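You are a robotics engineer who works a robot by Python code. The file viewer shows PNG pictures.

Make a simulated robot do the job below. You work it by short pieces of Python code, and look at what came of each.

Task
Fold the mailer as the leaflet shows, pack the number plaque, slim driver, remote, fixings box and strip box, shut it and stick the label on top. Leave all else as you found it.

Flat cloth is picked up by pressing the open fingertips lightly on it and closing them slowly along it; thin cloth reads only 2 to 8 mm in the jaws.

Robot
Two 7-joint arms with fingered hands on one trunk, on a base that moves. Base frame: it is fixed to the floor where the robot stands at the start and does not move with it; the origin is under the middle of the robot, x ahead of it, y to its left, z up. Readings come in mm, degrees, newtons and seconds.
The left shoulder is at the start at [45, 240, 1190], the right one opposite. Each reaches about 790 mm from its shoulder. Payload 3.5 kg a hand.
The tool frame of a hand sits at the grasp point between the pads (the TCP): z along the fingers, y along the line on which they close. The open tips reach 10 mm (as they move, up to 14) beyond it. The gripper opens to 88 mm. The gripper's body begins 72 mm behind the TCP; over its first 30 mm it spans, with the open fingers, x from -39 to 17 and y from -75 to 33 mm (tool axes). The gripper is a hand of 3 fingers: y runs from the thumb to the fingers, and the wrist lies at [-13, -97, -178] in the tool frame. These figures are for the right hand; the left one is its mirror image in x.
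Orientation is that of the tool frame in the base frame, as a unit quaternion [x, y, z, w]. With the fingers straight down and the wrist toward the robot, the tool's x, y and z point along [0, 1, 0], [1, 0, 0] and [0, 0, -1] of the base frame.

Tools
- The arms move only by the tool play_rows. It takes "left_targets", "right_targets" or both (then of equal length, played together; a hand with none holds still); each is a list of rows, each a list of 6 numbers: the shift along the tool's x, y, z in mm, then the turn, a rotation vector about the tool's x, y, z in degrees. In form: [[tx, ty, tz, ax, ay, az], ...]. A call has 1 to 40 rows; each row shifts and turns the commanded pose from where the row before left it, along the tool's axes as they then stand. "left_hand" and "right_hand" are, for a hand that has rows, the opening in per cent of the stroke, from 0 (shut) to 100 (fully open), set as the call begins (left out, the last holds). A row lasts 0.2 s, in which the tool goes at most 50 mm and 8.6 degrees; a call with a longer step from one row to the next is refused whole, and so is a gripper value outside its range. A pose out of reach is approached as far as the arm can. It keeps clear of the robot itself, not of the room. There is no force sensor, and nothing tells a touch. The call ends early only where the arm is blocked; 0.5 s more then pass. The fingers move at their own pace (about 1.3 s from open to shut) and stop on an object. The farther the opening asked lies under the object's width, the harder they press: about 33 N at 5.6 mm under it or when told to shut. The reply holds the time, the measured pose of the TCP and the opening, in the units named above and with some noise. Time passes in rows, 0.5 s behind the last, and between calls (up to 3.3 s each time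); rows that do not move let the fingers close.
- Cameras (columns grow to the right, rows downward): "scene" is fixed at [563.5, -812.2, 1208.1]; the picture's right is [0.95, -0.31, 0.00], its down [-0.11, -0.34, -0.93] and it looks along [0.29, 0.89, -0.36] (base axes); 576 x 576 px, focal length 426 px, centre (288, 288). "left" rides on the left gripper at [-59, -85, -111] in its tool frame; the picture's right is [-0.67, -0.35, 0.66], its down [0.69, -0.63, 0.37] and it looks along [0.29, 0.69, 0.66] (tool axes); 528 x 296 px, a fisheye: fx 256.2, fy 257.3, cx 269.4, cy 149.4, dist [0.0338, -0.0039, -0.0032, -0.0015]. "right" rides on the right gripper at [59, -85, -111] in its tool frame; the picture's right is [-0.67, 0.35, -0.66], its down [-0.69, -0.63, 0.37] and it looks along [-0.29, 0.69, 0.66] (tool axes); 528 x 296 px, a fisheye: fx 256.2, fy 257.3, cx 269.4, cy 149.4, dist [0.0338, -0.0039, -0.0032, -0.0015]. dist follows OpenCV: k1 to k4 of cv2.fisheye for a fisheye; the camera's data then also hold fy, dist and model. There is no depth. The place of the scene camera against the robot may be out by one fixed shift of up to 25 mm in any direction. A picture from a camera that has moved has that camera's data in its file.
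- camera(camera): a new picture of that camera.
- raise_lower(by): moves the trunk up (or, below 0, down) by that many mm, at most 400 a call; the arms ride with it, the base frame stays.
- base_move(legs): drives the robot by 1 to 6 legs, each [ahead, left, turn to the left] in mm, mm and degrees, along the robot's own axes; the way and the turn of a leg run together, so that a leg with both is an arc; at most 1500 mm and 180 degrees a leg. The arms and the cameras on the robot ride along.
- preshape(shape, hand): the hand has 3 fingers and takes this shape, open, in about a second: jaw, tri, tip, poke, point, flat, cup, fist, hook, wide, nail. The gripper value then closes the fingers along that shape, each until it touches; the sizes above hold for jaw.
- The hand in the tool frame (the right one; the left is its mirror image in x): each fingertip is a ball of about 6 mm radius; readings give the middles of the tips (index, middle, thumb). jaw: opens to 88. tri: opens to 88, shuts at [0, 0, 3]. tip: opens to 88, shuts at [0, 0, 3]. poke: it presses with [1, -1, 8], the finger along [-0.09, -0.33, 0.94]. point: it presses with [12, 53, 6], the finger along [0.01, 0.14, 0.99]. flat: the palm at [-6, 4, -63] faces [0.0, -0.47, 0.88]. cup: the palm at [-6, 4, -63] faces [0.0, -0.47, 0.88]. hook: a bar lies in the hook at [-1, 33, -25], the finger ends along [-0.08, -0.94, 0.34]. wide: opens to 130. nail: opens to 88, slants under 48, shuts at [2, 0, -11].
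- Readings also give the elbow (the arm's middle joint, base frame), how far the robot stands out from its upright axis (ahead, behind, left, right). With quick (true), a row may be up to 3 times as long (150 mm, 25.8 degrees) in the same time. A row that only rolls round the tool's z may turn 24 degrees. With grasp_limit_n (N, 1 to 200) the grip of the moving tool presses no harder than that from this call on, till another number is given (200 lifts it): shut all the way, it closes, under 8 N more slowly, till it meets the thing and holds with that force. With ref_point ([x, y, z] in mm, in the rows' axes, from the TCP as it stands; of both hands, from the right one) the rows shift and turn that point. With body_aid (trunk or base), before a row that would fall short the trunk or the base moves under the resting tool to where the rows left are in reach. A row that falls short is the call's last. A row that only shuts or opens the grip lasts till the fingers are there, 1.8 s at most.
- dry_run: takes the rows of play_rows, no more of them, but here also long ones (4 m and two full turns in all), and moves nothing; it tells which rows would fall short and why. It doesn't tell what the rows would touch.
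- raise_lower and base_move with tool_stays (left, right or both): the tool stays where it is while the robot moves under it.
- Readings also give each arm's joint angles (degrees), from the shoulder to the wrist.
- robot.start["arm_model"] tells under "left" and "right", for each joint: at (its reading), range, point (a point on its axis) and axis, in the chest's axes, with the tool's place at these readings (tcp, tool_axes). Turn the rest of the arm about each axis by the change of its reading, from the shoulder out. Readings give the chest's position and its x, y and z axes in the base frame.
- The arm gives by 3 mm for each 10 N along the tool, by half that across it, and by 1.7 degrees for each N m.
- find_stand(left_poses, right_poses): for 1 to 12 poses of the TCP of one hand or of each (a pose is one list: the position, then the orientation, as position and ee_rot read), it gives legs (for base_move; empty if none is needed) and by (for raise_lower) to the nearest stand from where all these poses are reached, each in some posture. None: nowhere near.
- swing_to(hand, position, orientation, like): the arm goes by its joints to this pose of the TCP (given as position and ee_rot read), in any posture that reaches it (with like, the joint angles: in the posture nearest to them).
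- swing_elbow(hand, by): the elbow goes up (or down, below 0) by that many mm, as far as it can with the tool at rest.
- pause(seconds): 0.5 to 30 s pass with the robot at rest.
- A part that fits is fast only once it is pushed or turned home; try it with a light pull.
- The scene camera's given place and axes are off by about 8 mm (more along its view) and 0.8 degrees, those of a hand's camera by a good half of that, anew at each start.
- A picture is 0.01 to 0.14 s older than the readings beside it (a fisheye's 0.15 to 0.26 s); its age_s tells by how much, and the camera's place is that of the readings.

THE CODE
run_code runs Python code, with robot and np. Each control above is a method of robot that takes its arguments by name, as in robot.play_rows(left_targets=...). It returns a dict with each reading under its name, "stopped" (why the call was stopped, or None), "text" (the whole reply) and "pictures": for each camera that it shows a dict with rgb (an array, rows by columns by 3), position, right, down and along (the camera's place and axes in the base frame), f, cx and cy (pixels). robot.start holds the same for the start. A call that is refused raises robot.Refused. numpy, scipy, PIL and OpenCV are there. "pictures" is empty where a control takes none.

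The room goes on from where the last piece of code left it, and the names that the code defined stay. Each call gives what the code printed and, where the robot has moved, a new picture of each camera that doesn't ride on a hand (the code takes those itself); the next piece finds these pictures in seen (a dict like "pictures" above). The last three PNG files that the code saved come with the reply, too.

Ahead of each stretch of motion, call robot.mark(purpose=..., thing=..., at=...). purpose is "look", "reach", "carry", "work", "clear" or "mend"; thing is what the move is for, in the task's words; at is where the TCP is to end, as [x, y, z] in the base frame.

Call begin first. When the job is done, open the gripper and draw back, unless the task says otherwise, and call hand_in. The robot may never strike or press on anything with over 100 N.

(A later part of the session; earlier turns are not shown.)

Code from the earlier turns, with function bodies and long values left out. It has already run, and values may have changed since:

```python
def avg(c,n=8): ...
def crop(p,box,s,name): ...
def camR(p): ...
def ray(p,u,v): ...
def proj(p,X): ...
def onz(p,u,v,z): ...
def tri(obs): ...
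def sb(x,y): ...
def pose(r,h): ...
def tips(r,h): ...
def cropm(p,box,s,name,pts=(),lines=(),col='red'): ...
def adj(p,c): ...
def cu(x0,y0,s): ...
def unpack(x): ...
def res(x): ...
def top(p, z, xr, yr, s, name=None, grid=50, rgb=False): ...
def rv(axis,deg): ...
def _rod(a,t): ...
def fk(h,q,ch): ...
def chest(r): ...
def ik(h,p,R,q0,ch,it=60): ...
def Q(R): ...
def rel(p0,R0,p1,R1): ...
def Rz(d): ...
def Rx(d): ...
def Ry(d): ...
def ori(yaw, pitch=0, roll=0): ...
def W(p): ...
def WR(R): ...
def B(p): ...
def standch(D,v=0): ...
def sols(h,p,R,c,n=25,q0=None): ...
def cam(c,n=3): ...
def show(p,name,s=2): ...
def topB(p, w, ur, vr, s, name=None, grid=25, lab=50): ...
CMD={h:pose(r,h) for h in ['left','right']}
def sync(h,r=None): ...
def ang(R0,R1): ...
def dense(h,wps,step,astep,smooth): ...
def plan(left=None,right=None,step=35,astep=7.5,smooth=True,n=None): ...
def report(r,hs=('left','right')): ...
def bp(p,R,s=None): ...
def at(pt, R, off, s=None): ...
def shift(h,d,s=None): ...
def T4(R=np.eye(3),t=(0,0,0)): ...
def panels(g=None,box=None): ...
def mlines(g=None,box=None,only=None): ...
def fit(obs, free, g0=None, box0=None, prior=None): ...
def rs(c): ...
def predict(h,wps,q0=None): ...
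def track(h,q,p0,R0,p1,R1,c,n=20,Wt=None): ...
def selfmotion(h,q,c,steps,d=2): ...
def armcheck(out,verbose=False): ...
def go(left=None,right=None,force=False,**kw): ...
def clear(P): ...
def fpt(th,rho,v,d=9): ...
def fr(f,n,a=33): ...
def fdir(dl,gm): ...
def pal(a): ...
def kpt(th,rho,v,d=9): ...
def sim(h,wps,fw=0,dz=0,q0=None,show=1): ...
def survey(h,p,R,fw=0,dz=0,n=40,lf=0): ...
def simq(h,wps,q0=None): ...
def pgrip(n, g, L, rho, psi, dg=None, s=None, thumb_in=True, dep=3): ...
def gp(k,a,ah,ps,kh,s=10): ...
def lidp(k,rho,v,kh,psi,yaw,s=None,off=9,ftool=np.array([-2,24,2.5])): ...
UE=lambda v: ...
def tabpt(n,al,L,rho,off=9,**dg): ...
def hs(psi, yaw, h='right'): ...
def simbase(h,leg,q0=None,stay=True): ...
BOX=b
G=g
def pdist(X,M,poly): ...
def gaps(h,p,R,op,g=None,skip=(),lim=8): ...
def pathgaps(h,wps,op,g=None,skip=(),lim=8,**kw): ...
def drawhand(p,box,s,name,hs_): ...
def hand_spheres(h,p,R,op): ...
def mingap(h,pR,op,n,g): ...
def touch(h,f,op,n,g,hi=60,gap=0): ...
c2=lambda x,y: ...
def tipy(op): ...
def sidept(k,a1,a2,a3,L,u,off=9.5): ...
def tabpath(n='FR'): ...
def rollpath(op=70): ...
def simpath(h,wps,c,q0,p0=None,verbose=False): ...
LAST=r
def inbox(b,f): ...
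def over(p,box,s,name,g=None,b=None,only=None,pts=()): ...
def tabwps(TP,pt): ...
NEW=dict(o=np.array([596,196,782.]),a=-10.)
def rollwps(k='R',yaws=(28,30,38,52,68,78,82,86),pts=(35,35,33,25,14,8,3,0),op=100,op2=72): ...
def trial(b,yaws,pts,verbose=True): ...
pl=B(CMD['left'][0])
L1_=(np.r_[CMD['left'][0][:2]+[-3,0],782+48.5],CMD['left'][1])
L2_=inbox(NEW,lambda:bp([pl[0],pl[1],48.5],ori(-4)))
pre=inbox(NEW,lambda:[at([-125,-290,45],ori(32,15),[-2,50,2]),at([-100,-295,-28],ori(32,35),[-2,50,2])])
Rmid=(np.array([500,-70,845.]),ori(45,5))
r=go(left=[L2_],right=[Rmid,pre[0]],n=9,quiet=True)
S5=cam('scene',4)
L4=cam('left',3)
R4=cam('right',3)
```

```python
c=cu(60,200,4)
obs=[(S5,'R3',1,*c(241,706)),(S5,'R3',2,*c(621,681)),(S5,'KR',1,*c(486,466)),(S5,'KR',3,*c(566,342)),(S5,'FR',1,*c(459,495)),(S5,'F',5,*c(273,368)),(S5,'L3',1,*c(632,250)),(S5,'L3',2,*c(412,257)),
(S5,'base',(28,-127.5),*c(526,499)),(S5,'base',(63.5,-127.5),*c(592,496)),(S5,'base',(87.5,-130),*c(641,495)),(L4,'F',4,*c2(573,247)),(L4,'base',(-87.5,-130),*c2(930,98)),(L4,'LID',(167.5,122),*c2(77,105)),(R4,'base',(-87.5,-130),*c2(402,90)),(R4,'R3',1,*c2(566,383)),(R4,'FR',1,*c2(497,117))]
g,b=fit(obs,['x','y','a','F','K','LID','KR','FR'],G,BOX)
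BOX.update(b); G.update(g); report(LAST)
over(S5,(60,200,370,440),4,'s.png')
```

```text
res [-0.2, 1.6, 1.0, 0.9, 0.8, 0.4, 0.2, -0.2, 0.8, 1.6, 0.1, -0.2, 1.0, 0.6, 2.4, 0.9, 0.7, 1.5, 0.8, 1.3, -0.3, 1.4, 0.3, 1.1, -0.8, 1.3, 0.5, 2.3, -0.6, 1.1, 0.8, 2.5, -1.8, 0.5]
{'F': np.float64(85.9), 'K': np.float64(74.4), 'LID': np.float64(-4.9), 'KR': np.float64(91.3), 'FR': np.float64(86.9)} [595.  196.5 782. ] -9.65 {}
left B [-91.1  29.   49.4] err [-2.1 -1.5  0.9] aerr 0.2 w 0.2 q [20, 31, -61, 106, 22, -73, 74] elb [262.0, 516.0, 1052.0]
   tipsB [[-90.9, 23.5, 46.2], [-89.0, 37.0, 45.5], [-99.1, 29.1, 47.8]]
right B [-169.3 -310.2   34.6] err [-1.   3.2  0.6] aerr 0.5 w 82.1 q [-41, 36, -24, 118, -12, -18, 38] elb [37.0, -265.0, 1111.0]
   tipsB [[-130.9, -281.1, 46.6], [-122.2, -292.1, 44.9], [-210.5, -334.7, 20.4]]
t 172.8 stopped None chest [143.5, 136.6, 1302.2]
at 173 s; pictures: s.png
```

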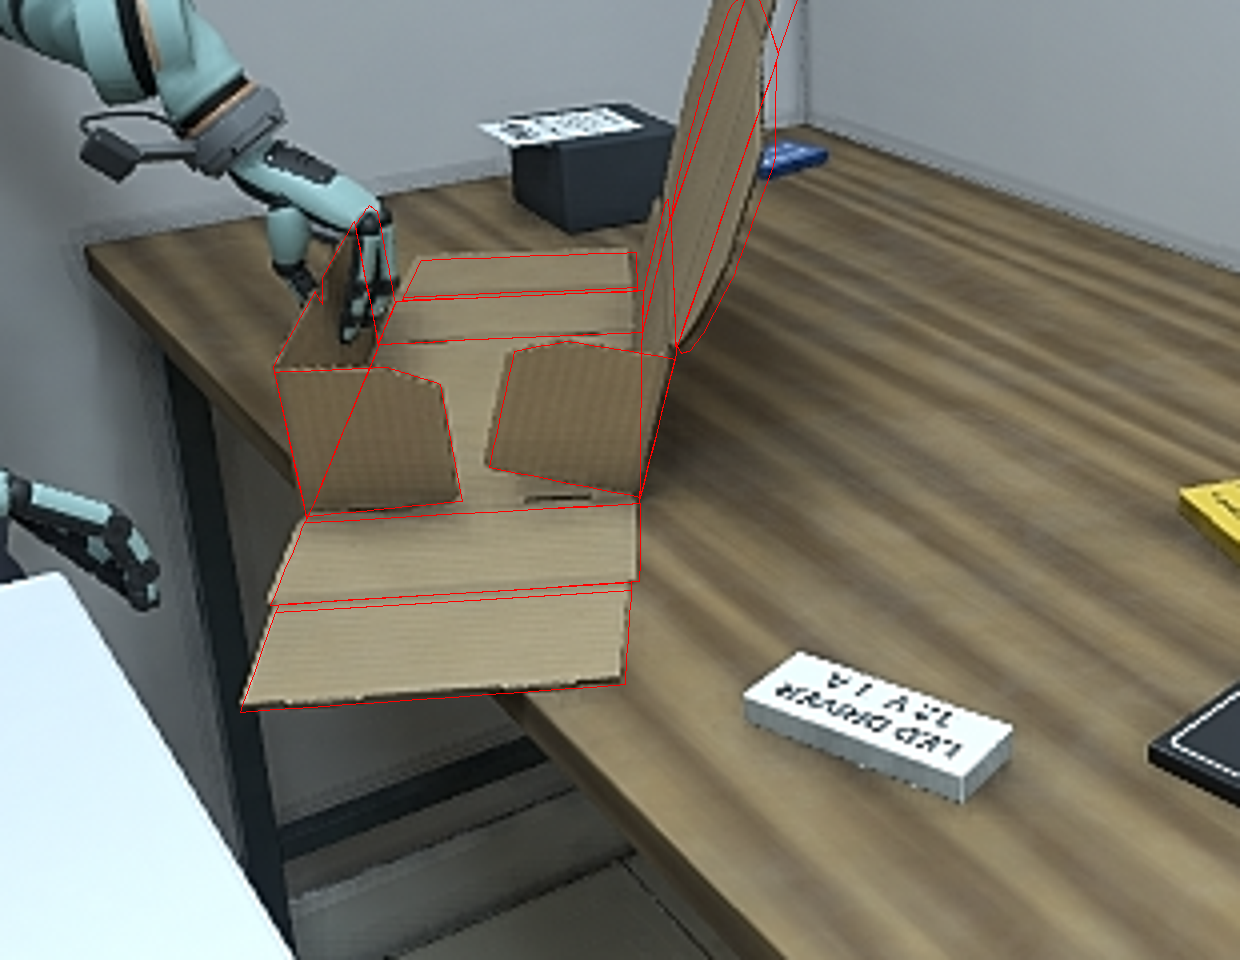

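```python
wp,st=rollwps('R',(32,34,42,54,68,78,82,86),(35,35,33,25,14,8,3,0))
p1=at([-100,-293,-22],ori(32,33),[-2,50,2]); w0=at([-66,-280,-35],ori(32,35),[-2,50,2])
pathgaps('right',[p1,w0],100,lim=6)
robot.mark(purpose='reach',thing='mailer right side flap',at=w0[0].round().tolist())
r=go(left=[shift('left',[3,0,-10])],right=[p1,w0],step=22)
robot.mark(purpose='work',thing='mailer right side wall',at=wp[3][0].round().tolist())
r=go(right=wp[1:4],step=24)
S5=cam('scene',4); R4=cam('right',3); L4=cam('left',3)
over(S5,(60,200,370,440),4,'s.png',g=dict(G,**st[3][0])); over(R4,(0,0,528,296),2,'r.png',g=dict(G,**st[3][0])); over(L4,(0,0,528,296),2,'l.png',g=dict(G,**st[3][0]))
```

```text
7 [-130. -312.  -53.] ['R3:middle2 5']
8 [-117. -307.  -58.] ['R3:middle2 -1']
9 [-103. -301.  -62.] ['R3:middle1 -5']
left B [-86.2  29.9  47.7] err [-0.2 -0.6  9.2] aerr 0.4 w 0.2 q [20, 30, -61, 104, 22, -72, 74] elb [265.0, 510.0, 1054.0]
   tipsB [[-86.0, 24.5, 44.5], [-85.7, 37.7, 45.9], [-94.2, 30.0, 46.1]]
right B [-103.1 -301.7  -60. ] err [-0.3 -1.1  2. ] aerr 0.4 w 82.1 q [-26, 15, -11, 74, -28, 34, 16] elb [91.0, -177.0, 1031.0]
   tipsB [[-70.8, -276.1, -32.4], [-61.6, -286.8, -33.3], [-137.5, -322.3, -89.7]]
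t 175.1 stopped None chest [141.0, 136.1, 1301.7]
right B [ -69.  -234.8  120.1] err [ 1.9 -0.1  1.2] aerr 0.6 w 80.9 q [-8, 60, -42, 122, -8, -16, 54] elb [215.0, -354.0, 1138.0]
   tipsB [[-45.6, -194.7, 139.9], [-33.8, -202.4, 139.1], [-96.0, -270.4, 97.6]]
t 177.5 stopped None chest [140.4, 135.9, 1301.8]
at 178 s; pictures: scene, s.png, r.png, l.png
```

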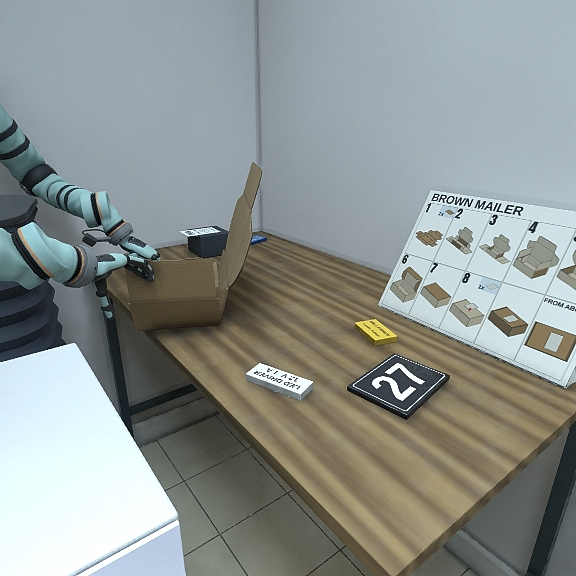

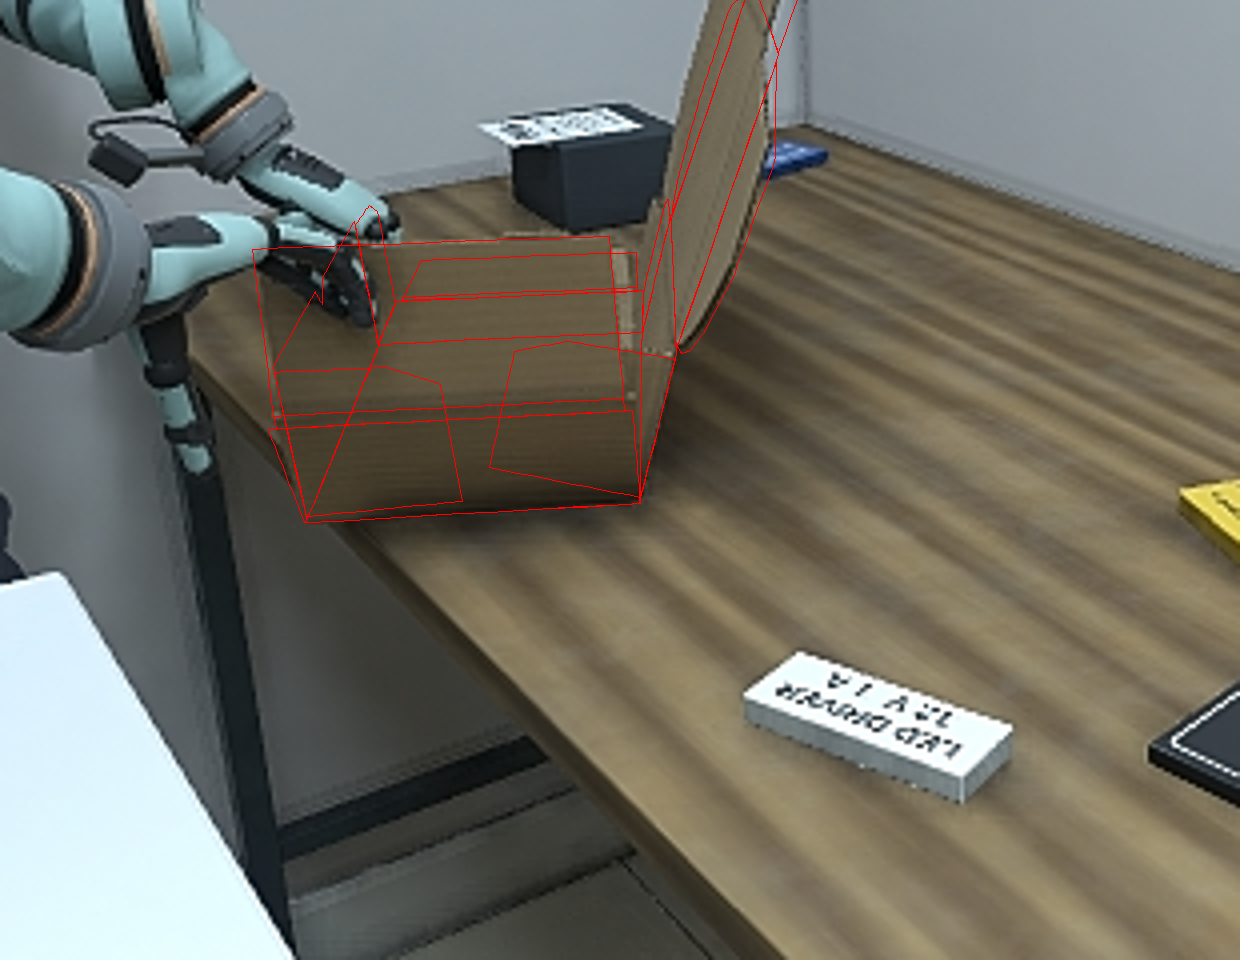

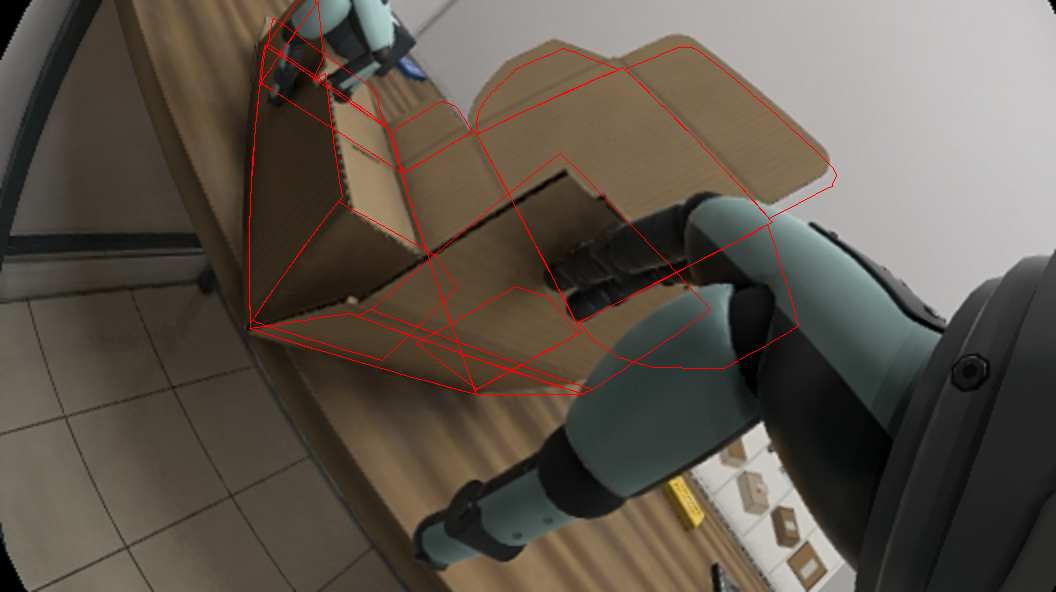

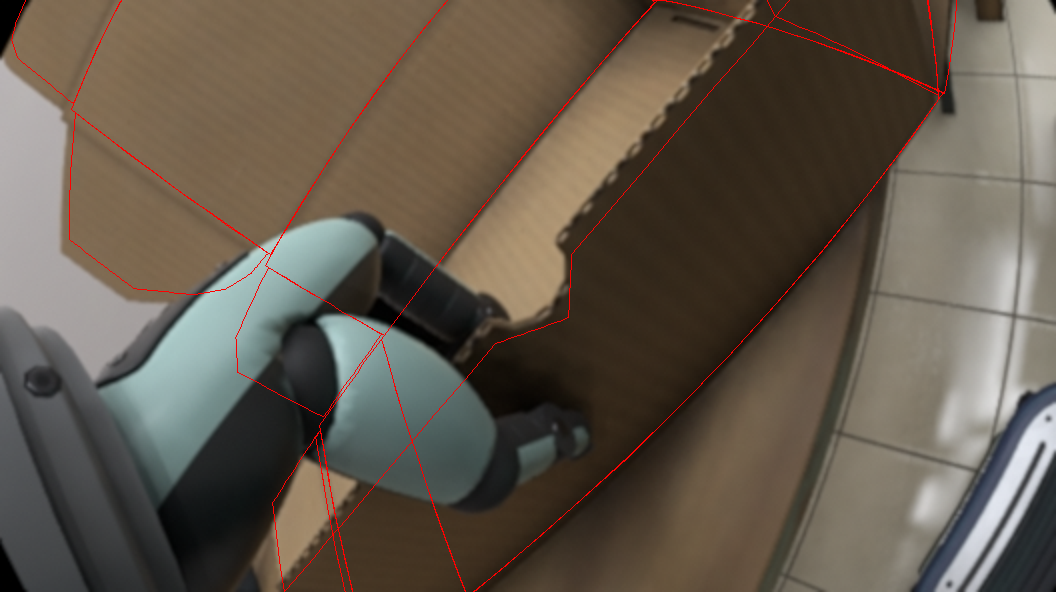

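```python
crop(R4,(100,40,340,220),5,'r.png')
obs=[(S5,'R3',2,*c(612,238)),(S5,'R1',2,*c(637,404)),(S5,'R1',1,*c(272,424)),(S5,'base',(87.5,-133),*c(641,498)),(S5,'base',(-87.5,-133),*c(308,517)),(S5,'LID',(0,-122),*c(676,345)),(S5,'DR',5,*c(766,50)),(L4,'F',4,*c2(561,241)),(L4,'base',(-87.5,-130),*c2(938,96)),(L4,'LID',(167.5,122),*c2(66,115)),(R4,'base',(-87.5,-133),*c2(251,323)),(R4,'R3',1,*c2(566,171)),(R4,'R1',1,*c2(348,297)),(R4,'LID',(167.5,122),*c2(617,60))]
g,b=fit(obs,['x','y','a','F','K','LID','R1','R2','R3'],dict(G,**st[3][0]),BOX)
```

```text
res [-0.2, 1.0, -0.7, -0.9, -0.2, -1.1, -0.1, 0.9, -0.3, 1.2, 0.0, 0.7, -1.6, 25.0, -1.0, 0.9, -0.4, 1.9, -3.8, 0.7, 0.3, 2.3, 0.2, -0.3, 2.8, 1.0, 0.9, -1.5]
{'F': np.float64(89.5), 'K': np.float64(74.7), 'LID': np.float64(-1.4), 'R1': np.float64(61.5), 'R2': np.float64(-32.7), 'R3': np.float64(54.6)} [594.4 197.8 782. ] -9.13 {}
at 178 s; pictures: r.png
```

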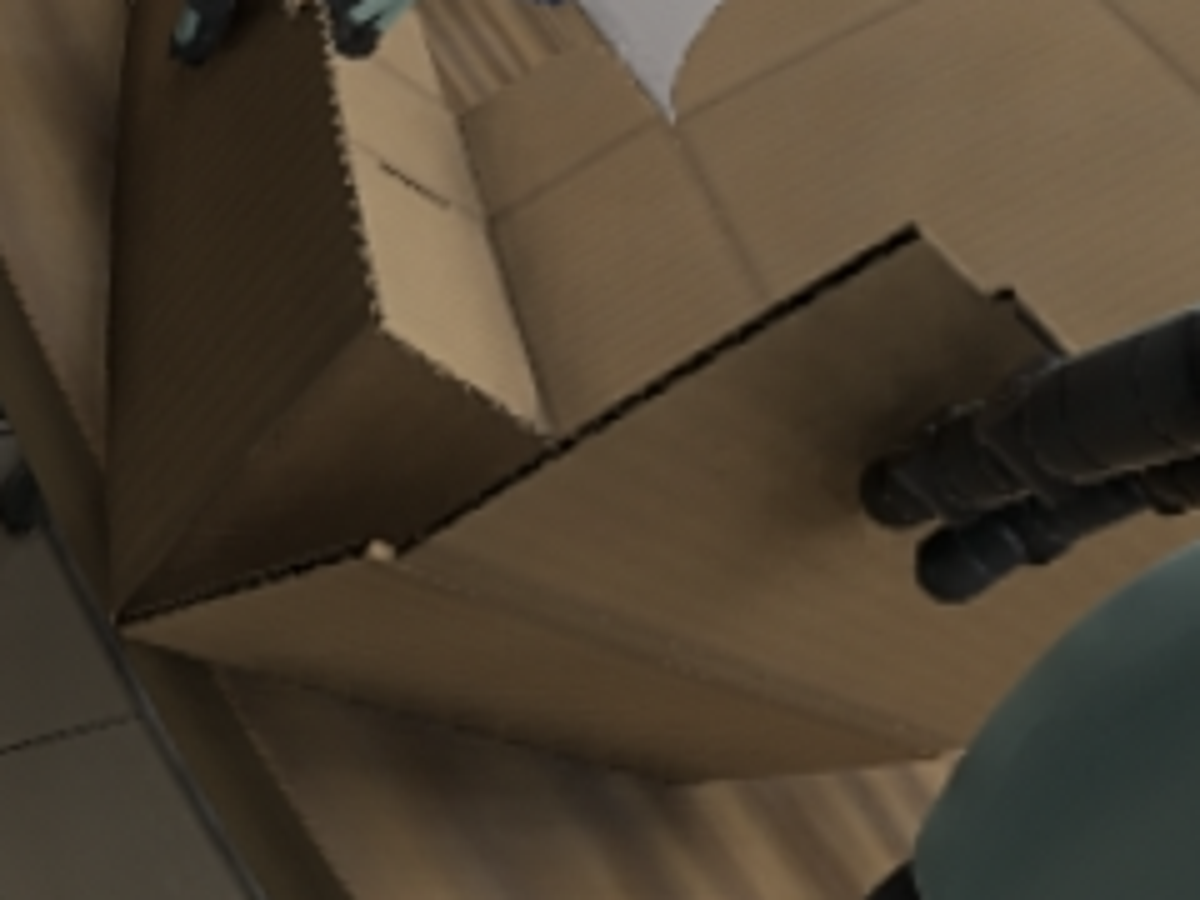

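```python
BOX.update(b); G.update(F=89.,K=74.7,LID=-1.4)
wp,st=rollwps('R',(32,34,42,54,68,78,82,86),(35,35,33,25,14,8,3,0))
robot.mark(purpose='work',thing='mailer right inner flap',at=wp[5][0].round().tolist())
r=go(left=[shift('left',[-1.5,0,0])],right=wp[4:6],rh=72,step=20)
S5=cam('scene',4); R4=cam('right',3); L4=cam('left',3)
over(S5,(60,200,370,440),4,'s.png',g=dict(G,**st[5][0])); over(R4,(0,0,528,296),2,'r.png',g=dict(G,**st[5][0])); crop(R4,(100,20,340,200),5,'r2.png')
```

```text
left B [-86.4  29.6  44.6] err [ 0.1 -0.5  6.1] aerr 0.4 w 0.2 q [20, 30, -61, 104, 22, -72, 74] elb [263.0, 512.0, 1050.0]
   tipsB [[-86.3, 24.1, 41.4], [-85.9, 37.3, 42.7], [-95.0, 29.0, 42.5]]
right B [ -11.5 -109.1  115.5] err [ 1.3 -0.4  2. ] aerr 0.5 w 63.5 q [58, 52, -93, 104, 42, -20, 36] elb [460.0, -256.0, 1214.0]
   tipsB [[-9.3, -68.6, 118.9], [5.3, -74.8, 117.7], [-19.2, -145.5, 106.6]]
t 179.8 stopped None chest [142.4, 136.4, 1302.4]
at 180 s; pictures: scene, s.png, r.png, r2.png
```

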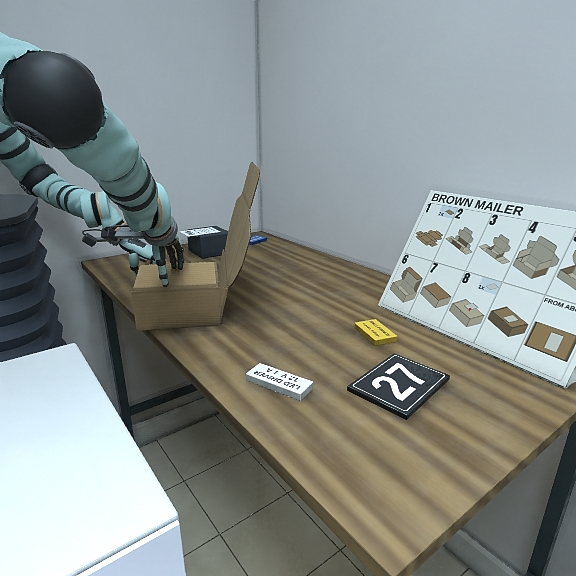

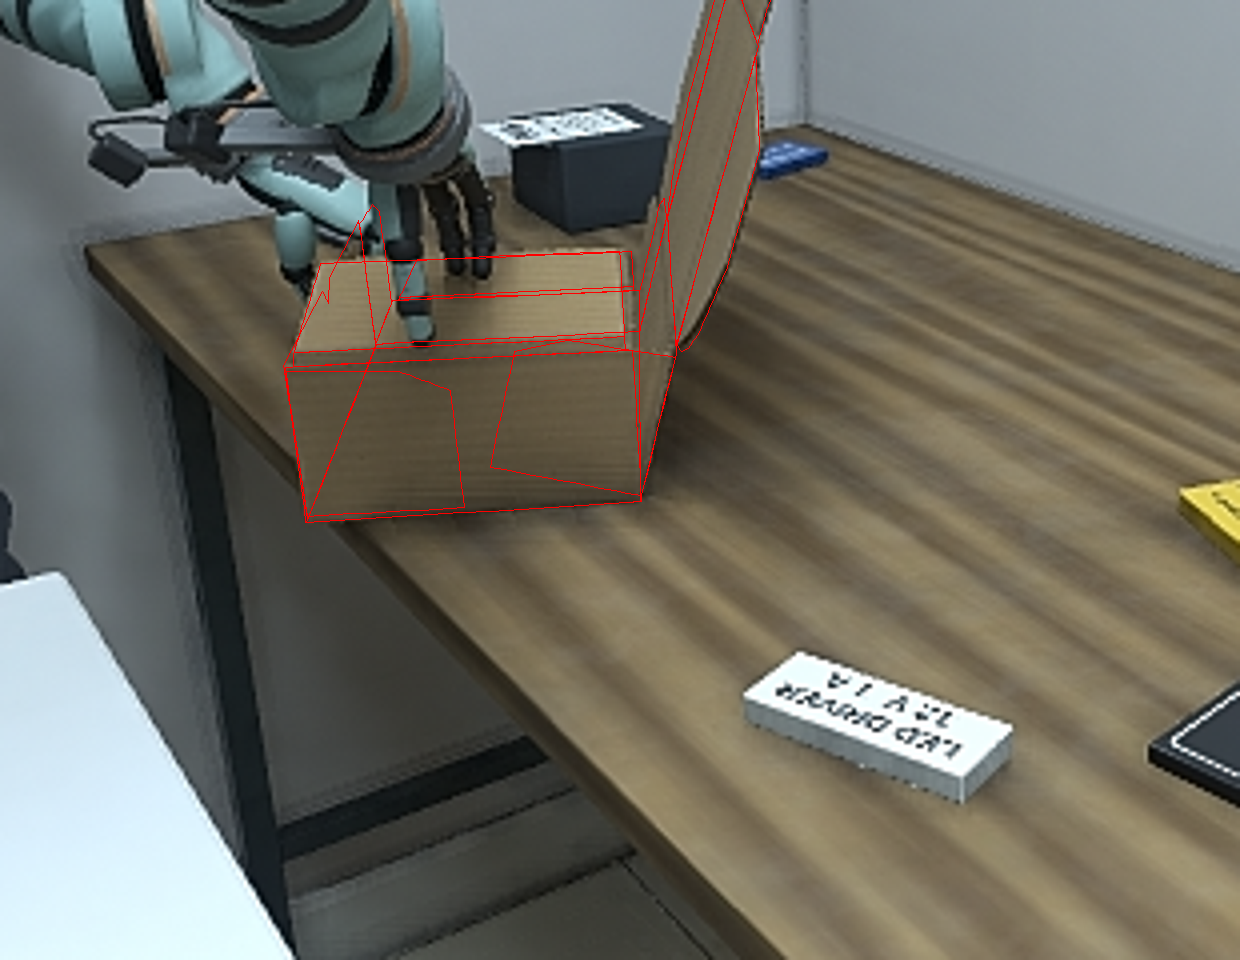

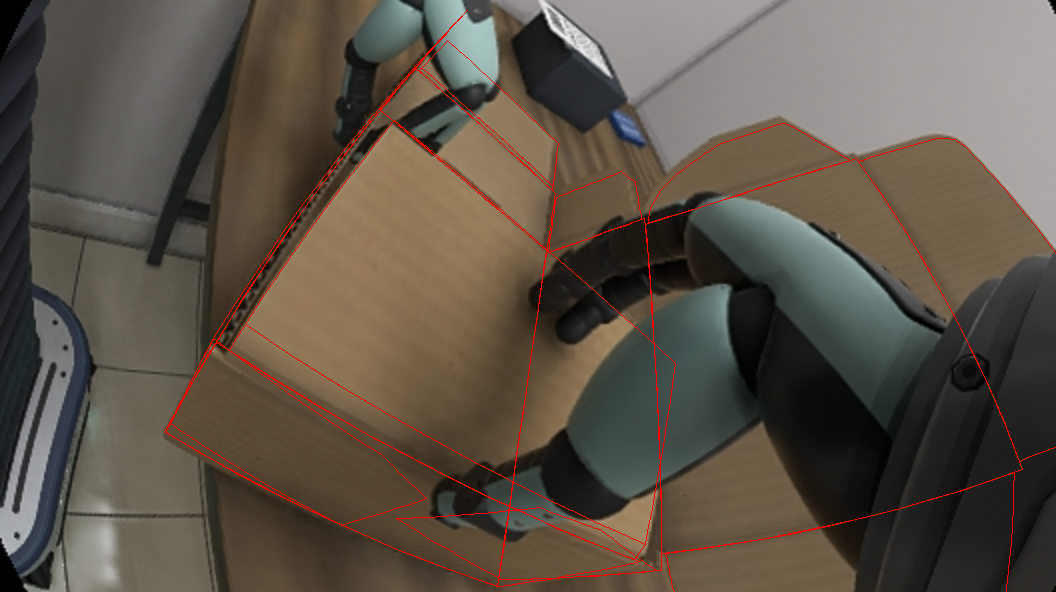

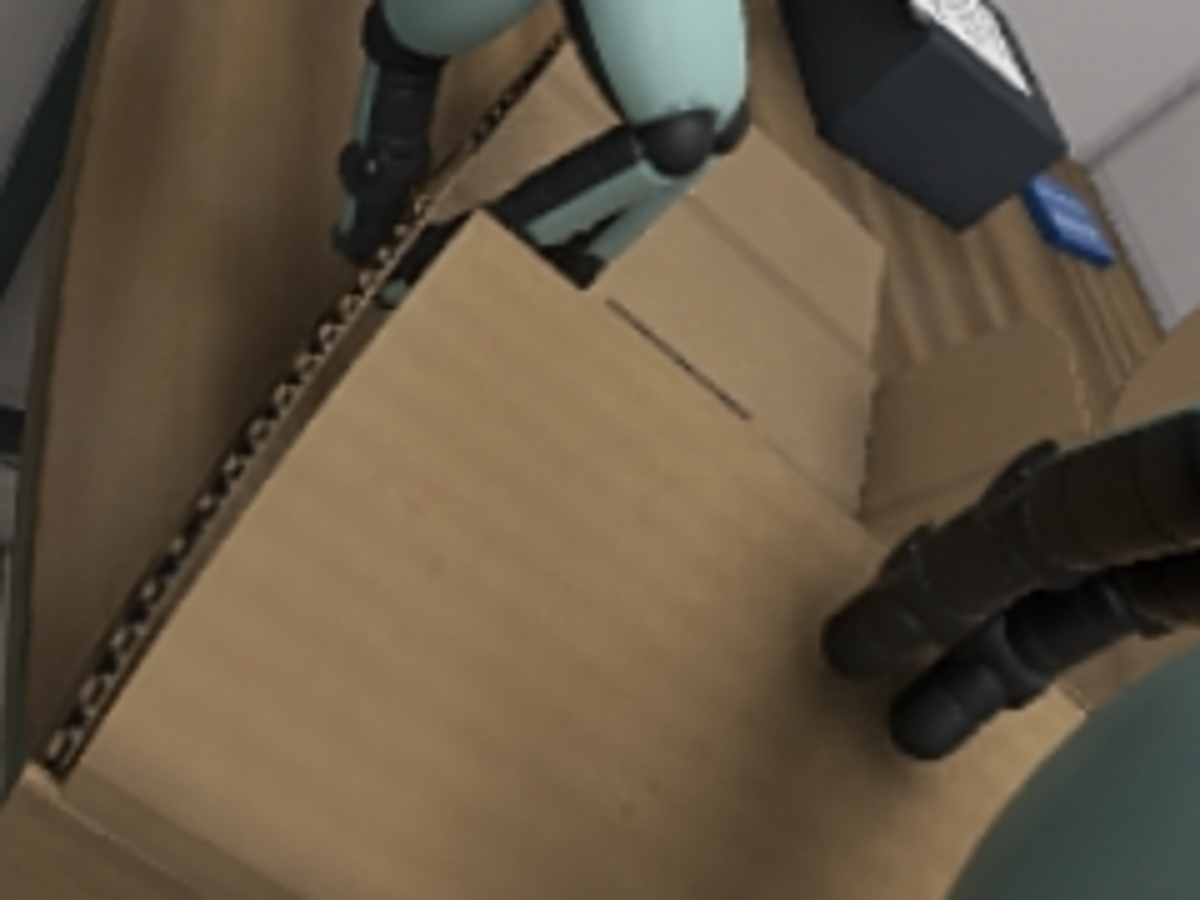

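```python
d1=bp([-4,-109.5,80],ori(86,3)); d2=bp([-2,-109.5,44],ori(88,0))
print(gaps('right',*d1,72,dict(R1=90,R2=75,R3=32),lim=10),gaps('right',*d2,72,dict(R1=90,R2=90,R3=46),lim=10))
go(right=[d1,d2],dry=True)
r=go(left=[shift('left',[0,0,-2])],right=[d1,d2],step=14)
S5=cam('scene',4); R4=cam('right',3); L4=cam('left',3); gg=dict(G,R1=90,R2=90,R3=46)
over(S5,(60,200,370,440),4,'s.png',g=gg); over(R4,(0,0,528,296),2,'r.png',g=gg); over(L4,(0,0,528,296),2,'l.png',g=gg)
```

```text
['FR:thumb3 4', 'R1:thumb3 4', 'R2:thumb3 7', 'R3:middle3 -4'] ['FR:thumb3 4', 'R1:thumb1 3', 'R2:thumb1 3', 'R3:middle3 -3']
right: cab 270/292 wall 822/697 elbow zmin 1216 wrist zmin 1004 end elb [ 506. -161. 1239.] q [  74.   35. -122.   84.   53.    2.   26.] e 0.1
DRY 3 every row is in reach
right fingertips at the last pose, as now bent (base frame): [[578.0, 130.0, 825.0], [592.0, 124.0, 825.0], [568.0, 52.0, 825.0]]
STOPPED clock: 181.2
left_position: [518.5, 240.6, 828.0]
left_ee_rot: [0.788, 0.616, -0.001, 0.003]
left_gripper_width: 0.2
left_shape: jaw
left_fingertips: [[-5.1, 1.6, 3.6], [8.2, 1.1, 1.5], [-1.3, -8.5, 2.1]]
left_joint angles: [20.3, 30.2, -60.7, 104.3, 21.9, -72.0, 73.5]
left_elbow: [262.7, 512.2, 1049.5]
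right_position: [581.6, 94.4, 875.7]
right_ee_rot: [0.109, 0.992, 0.057, 0.011]
right_gripper_width: 65.6
right_shape: jaw
right_fingertips: [[4.8, 33.9, 3.4], [-10.9, 39.0, 4.6], [-0.1, -38.1, 3.5]]
right_joint angles: [70.9, 45.4, -111.3, 94.7, 49.1, -2.5, 25.1]
right_elbow: [497.7, -209.4, 1248.0]
left joints allow a turn about the tool's z of: [60.0, -70.0]
right joints allow a turn about the tool's z of: [130.0, -270.0]
trunk travel left (down, up): [-377.0, 77.0]
robot x, y, heading: [169.1, 138.1, 5.7]
stands out: [443.0, 261.0, 431.0, 458.0]
chest position: [147.1, 136.6, 1302.6]
chest axes: [[0.9949, 0.0986, -0.0208], [-0.0986, 0.9951, 0.0003], [0.0207, 0.0018, 0.9998]]
stopped in row 5 (right hand): the arm was blocked; the commanded pose is now the measured one
left B [-81.8  30.2  46. ] err [4.7 0.2 9.5] aerr 0.4 w 0.2 q [20, 30, -61, 104, 22, -72, 74] elb [263.0, 512.0, 1050.0]
   tipsB [[-80.6, 25.0, 42.4], [-80.0, 38.3, 44.5], [-90.3, 29.6, 43.9]]
right B [   3.7 -104.1   93.7] err [ 5.7  5.4 49.7] aerr 6.8 w 65.6 q [71, 45, -111, 95, 49, -2, 25] elb [498.0, -209.0, 1248.0]
   tipsB [[1.0, -69.8, 94.2], [17.0, -65.6, 93.7], [1.6, -141.5, 85.8]]
t 181.2 stopped stopped in row 5 (right hand): the arm was blocked; the commanded pose is now the measured one chest [147.1, 136.6, 1302.6]
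Traceback (most recent call last):
  File "code105", line 4, in <module>
    r=go(left=[shift('left',[0,0,-2])],right=[d1,d2],step=14)
  File "code28", line 20, in go
    return _go(left,right,**kw)
  File "code13", line 58, in go
    raise RuntimeError('stopped')
RuntimeError: stopped
at 181 s; pictures: scene
```

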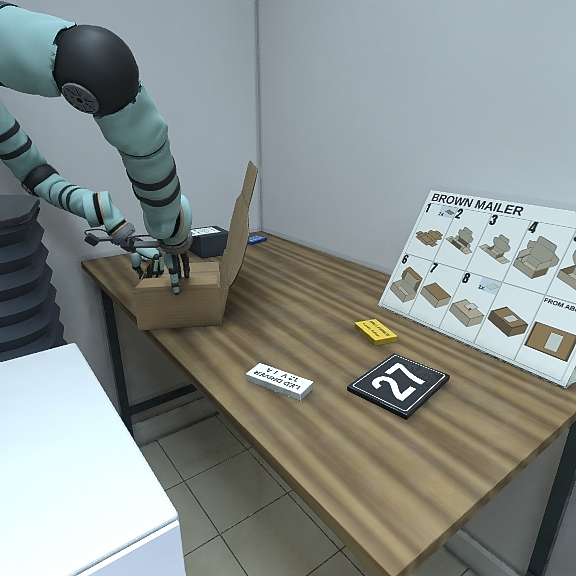

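```python
S5=cam('scene',5); R4=cam('right',3); L4=cam('left',3)
crop(S5,(70,200,270,350),6,'s.png'); show(R4,'r.png',2); show(L4,'l.png',2)
```

```text
at 181 s; pictures: s.png, r.png, l.png
```

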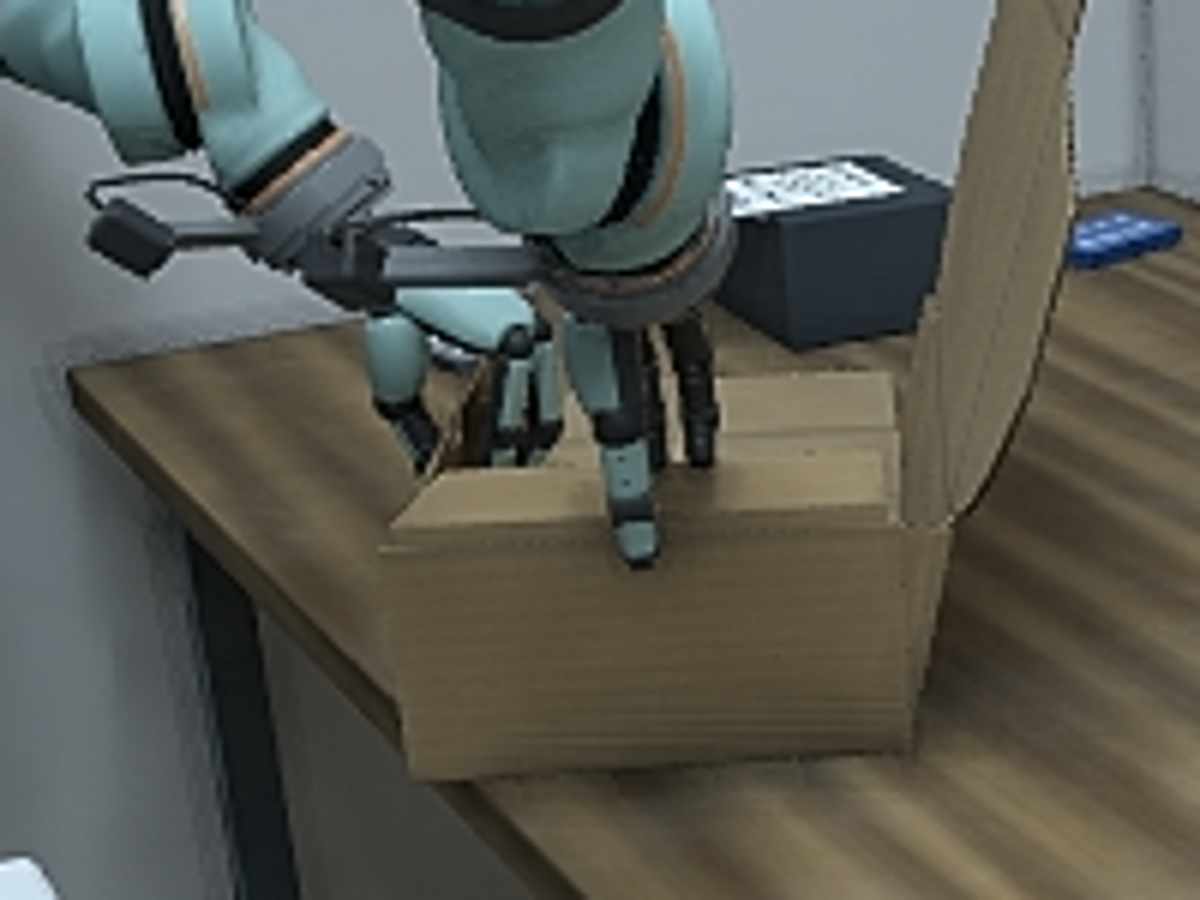

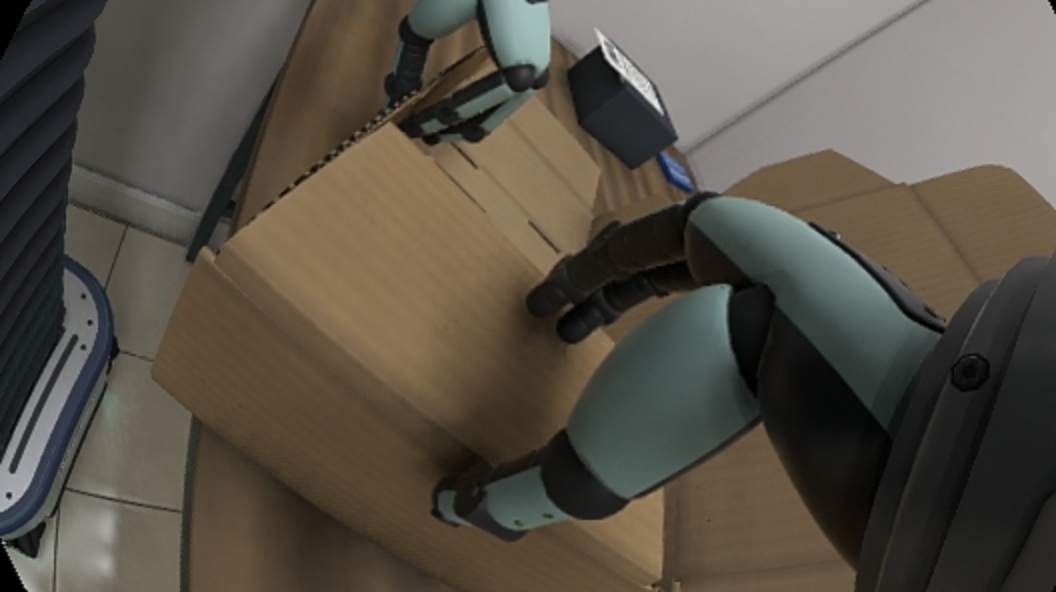

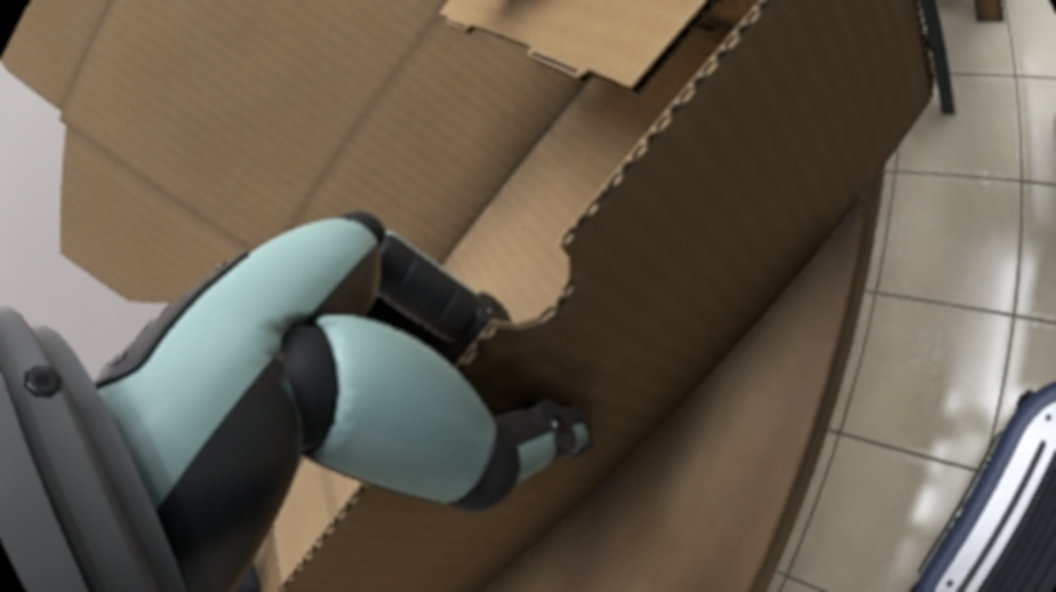

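```python
c=cu(70,200,6)
obs=[(S5,'R1',1,*c(379,548)),(S5,'R1',2,*c(900,527)),(S5,'R3',0,*c(391,527)),(S5,'R3',3,*c(886,505)),(S5,'R3',1,*c(441,470)),(S5,'R3',2,*c(880,450)),(S5,'LID',(0,-122),*c(952,520)),(S5,'base',(-87.5,-135),*c(413,776)),(S5,'base',(87.5,-135),*c(912,748)),(S5,'L3',1,*c(892,371)),
(L4,'R3',1,*c2(635,87)),(L4,'R3',2,*c2(440,14)),(L4,'F',4,*c2(566,243)),(L4,'LID',(167.5,122),*c2(62,115)),(R4,'R1',1,*c2(203,247)),(R4,'R3',0,*c2(231,238)),(R4,'R3',1,*c2(386,121)),(R4,'LID',(167.5,122),*c2(907,184)),(R4,'base',(-87.5,-135),*c2(152,373))]
g,b=fit(obs,['x','y','a','F','K','LID','R1','R2','R3'],dict(G,R1=90,R2=60,R3=40),BOX)
over(S5,(70,200,270,350),6,'s.png',g=g,b=b); over(R4,(0,0,528,296),2,'r.png',g=g,b=b); crop(L4,(200,0,440,100),5,'l.png')
```

```text
res [-0.3, 0.6, -0.2, -0.2, -0.5, 0.1, 0.1, -0.2, -0.7, -2.1, 0.3, -2.0, -1.1, -0.5, -0.5, 1.3, -0.3, 0.8, 0.1, 0.9, 5.8, 1.9, 0.1, -1.6, -0.5, 0.4, -2.0, 1.4, 1.0, 1.1, 0.7, 0.0, 5.9, -3.5, 5.6, 1.5, 1.3, 1.8]
{'F': np.float64(88.5), 'K': np.float64(78.9), 'LID': np.float64(-7.9), 'R1': np.float64(89.6), 'R2': np.float64(15.7), 'R3': np.float64(78.1)} [597.8 198.3 782. ] -9.06 {}
at 181 s; pictures: s.png, r.png, l.png
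```

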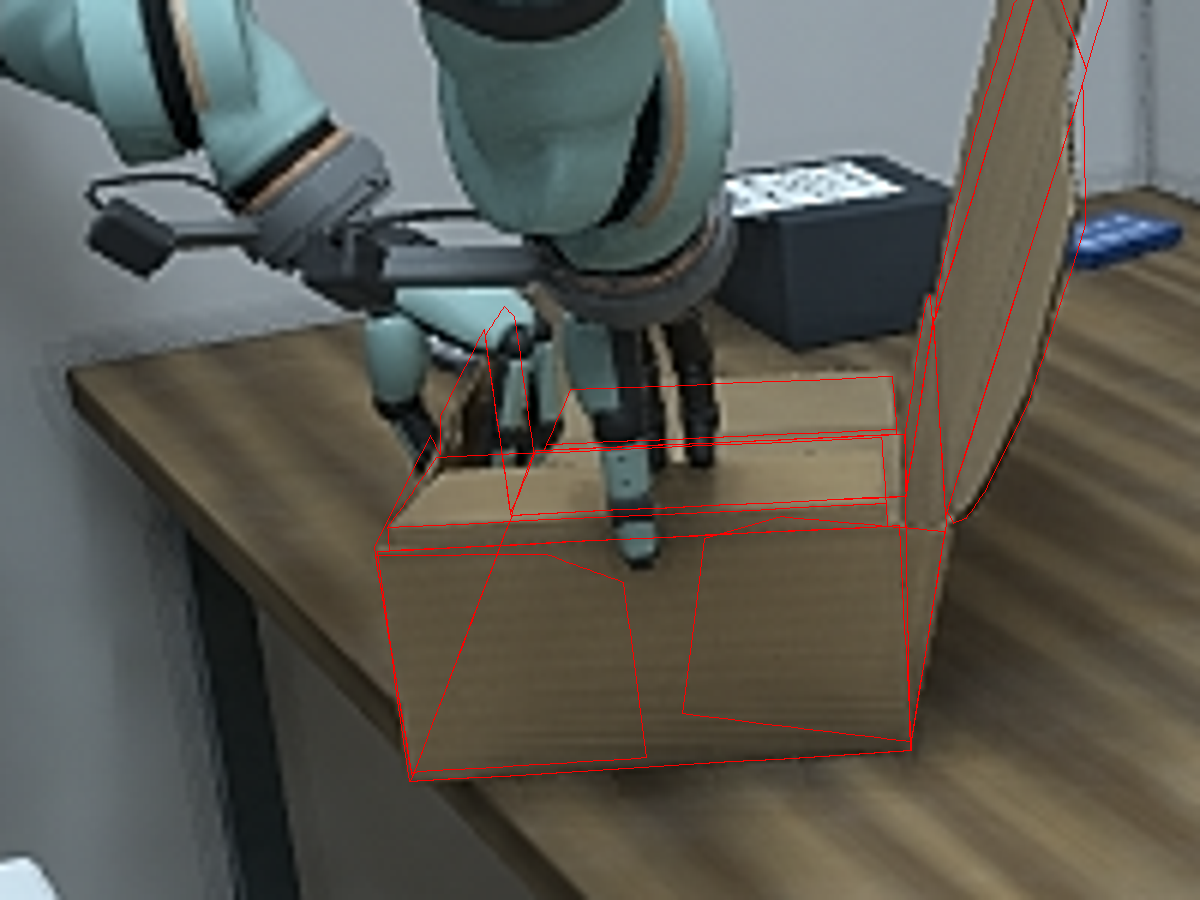

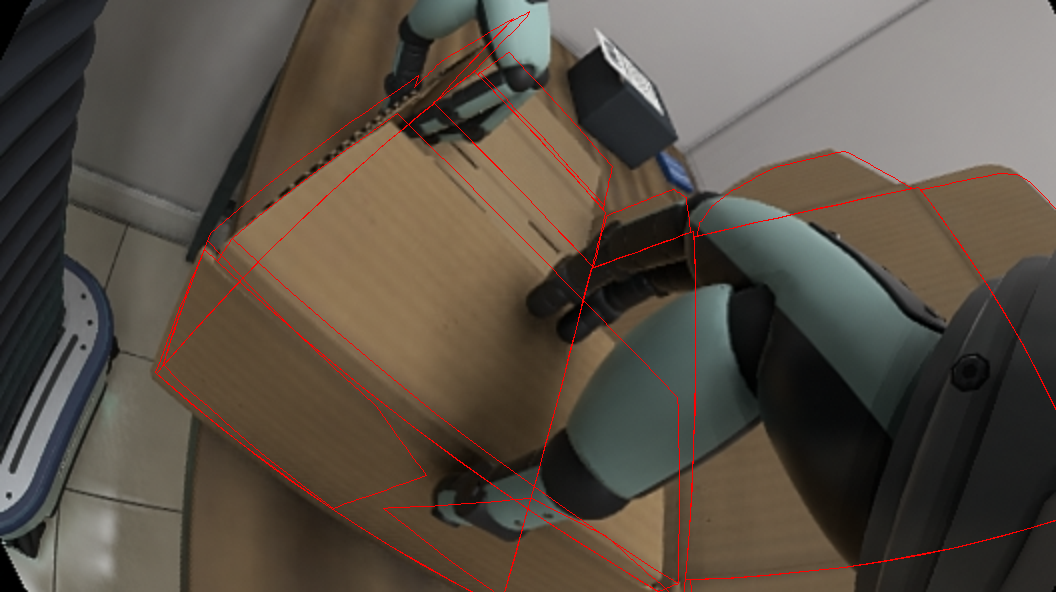

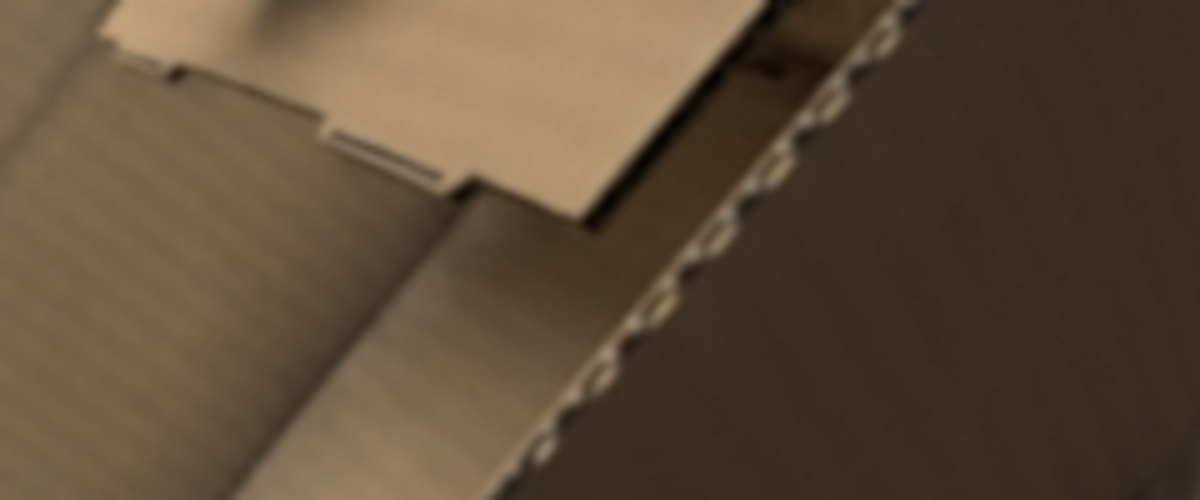

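```python
BOX.update(b); G.update(g); G.update(R2=35,R3=62,LID=-2)
over(S5,(150,140,300,340),5,'s.png')
```

```text
at 181 s; pictures: s.png
```

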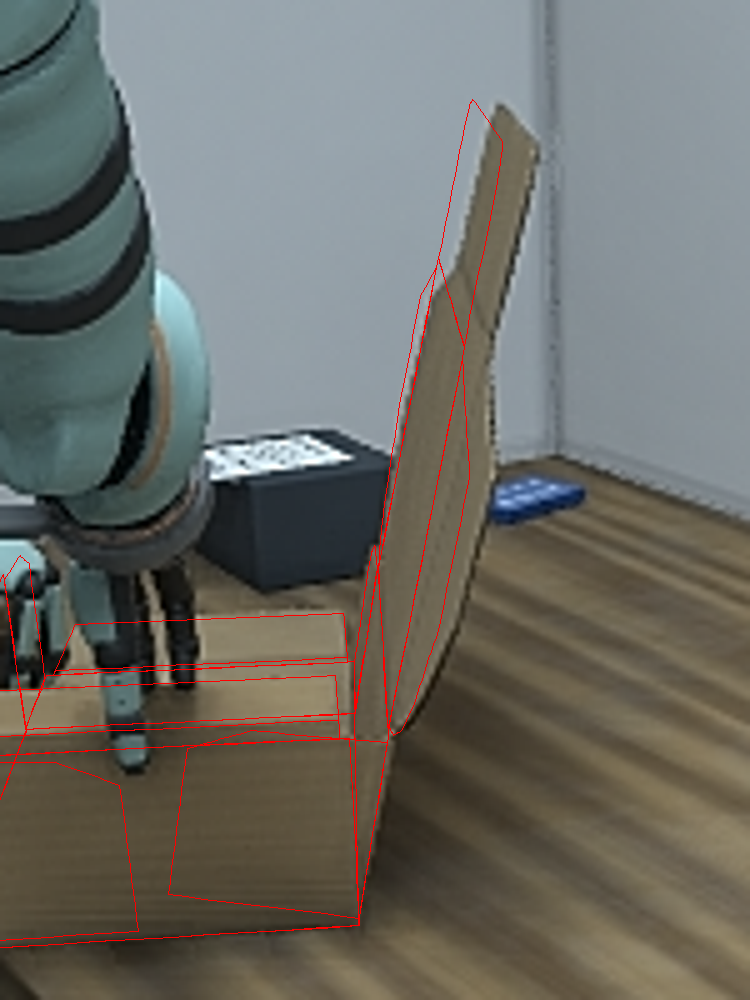

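```python
G.update(K=78,LID=-5)
def dlpt(K,LID,x=42,y=125,off=0):
    M=panels(dict(G,K=K,LID=LID))['DL'][0]; return B((M@np.r_[x,-y,-off,1])[:3])
p0=dlpt(78,-5); p1_=dlpt(88,6); print(p0.round(),p1_.round())
pl=B(CMD['left'][0])
up=bp([pl[0]-3,pl[1]+8,112],ori(0)); a1=bp([20,150,225],ori(-3)); a2=at(p0+[0,0,48],ori(0,0),[0,5,3]); a3=at(p0,ori(0,0),[0,5,3])
pull=at(p1_,ori(0,0),[0,tipy(55)-7,3])
pathgaps('left',[up,a1,a2,a3],55,lim=8)
print(gaps('left',*pull,55,dict(K=88,LID=6),lim=25)); print(gaps('right',*CMD['right'],72,dict(K=89,LID=8),lim=40))
go(left=[up,a1,a2,a3,pull],dry=True)
```

```text
[142. 164. 205.] [ 82. 164. 212.]
['DL:index3 -2', 'T:palm 23']
['FR:thumb3 10', 'KR:thumb3 14', 'DR:wrist 30', 'R1:thumb3 -1', 'R2:thumb3 -1', 'R3:index3 -1']
left: cab 805/559 wall 71/327 elbow zmin 1051 wrist zmin 1005 end elb [ 358.  548. 1137.] q [ 41.  39. -39.  96.  59. -82.  58.] e 0.0
DRY 16 every row is in reach
left fingertips at the last pose, as now bent (base frame): [[680.0, 345.0, 993.0], [681.0, 358.0, 994.0], [671.0, 351.0, 994.0]]
at 181 s; pictures: scene
```

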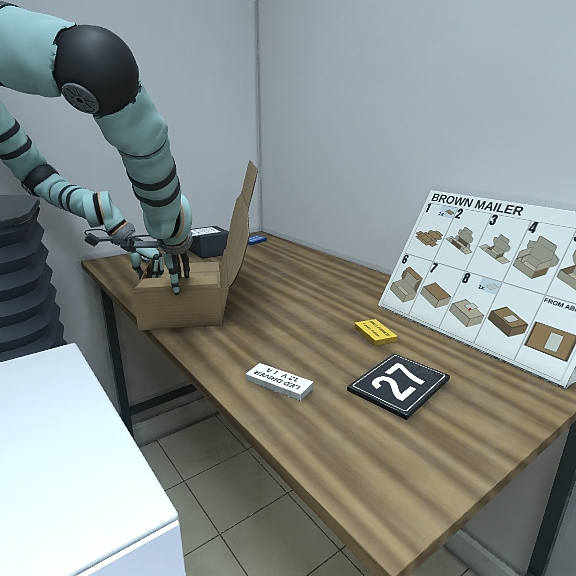

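```python
for yw,pt in ((12,0),(20,0),(12,12),(20,10)):
    R_=ori(yw,pt)
    up=bp([pl[0]-3,pl[1]+3,112],ori(yw/2)); a1=bp([45,135,215],R_); a2=at(p0+[0,0,50],R_,[0,3,3]); a3=at(p0,R_,[0,3,3]); pull=at(p1_,R_,[0,tipy(55)-7,3])
    print(yw,pt); pathgaps('left',[up,a1,a2,a3],55,lim=6); print(gaps('left',*pull,55,dict(K=88,LID=6),lim=20))
    r_=simpath('left',[up,a1,a2,a3,pull],chest(LAST),LAST['left_joint angles'],CMD['left']); print([int(s[2][2]) for s in r_],r_[-1][0].round())
```

```text
12 0
['DL:middle3 -4']
[108, 119, 137, 186, 131] [ 38.  31. -34.  97.  52. -95.  70.]
20 0
['DL:middle3 -6', 'T:palm 18']
[108, 127, 159, 203, 154] [  36.   26.  -31.   97.   47. -103.   78.]
12 12
['DL:middle3 -4']
[108, 113, 114, 157, 106] [ 33.  35. -39. 103.  35. -82.  74.]
20 10
['DL:middle3 -6', 'T:palm 19']
[108, 127, 140, 181, 134] [ 33.  29. -36. 102.  34. -93.  80.]
at 181 s; pictures: none, as the robot has not moved
```

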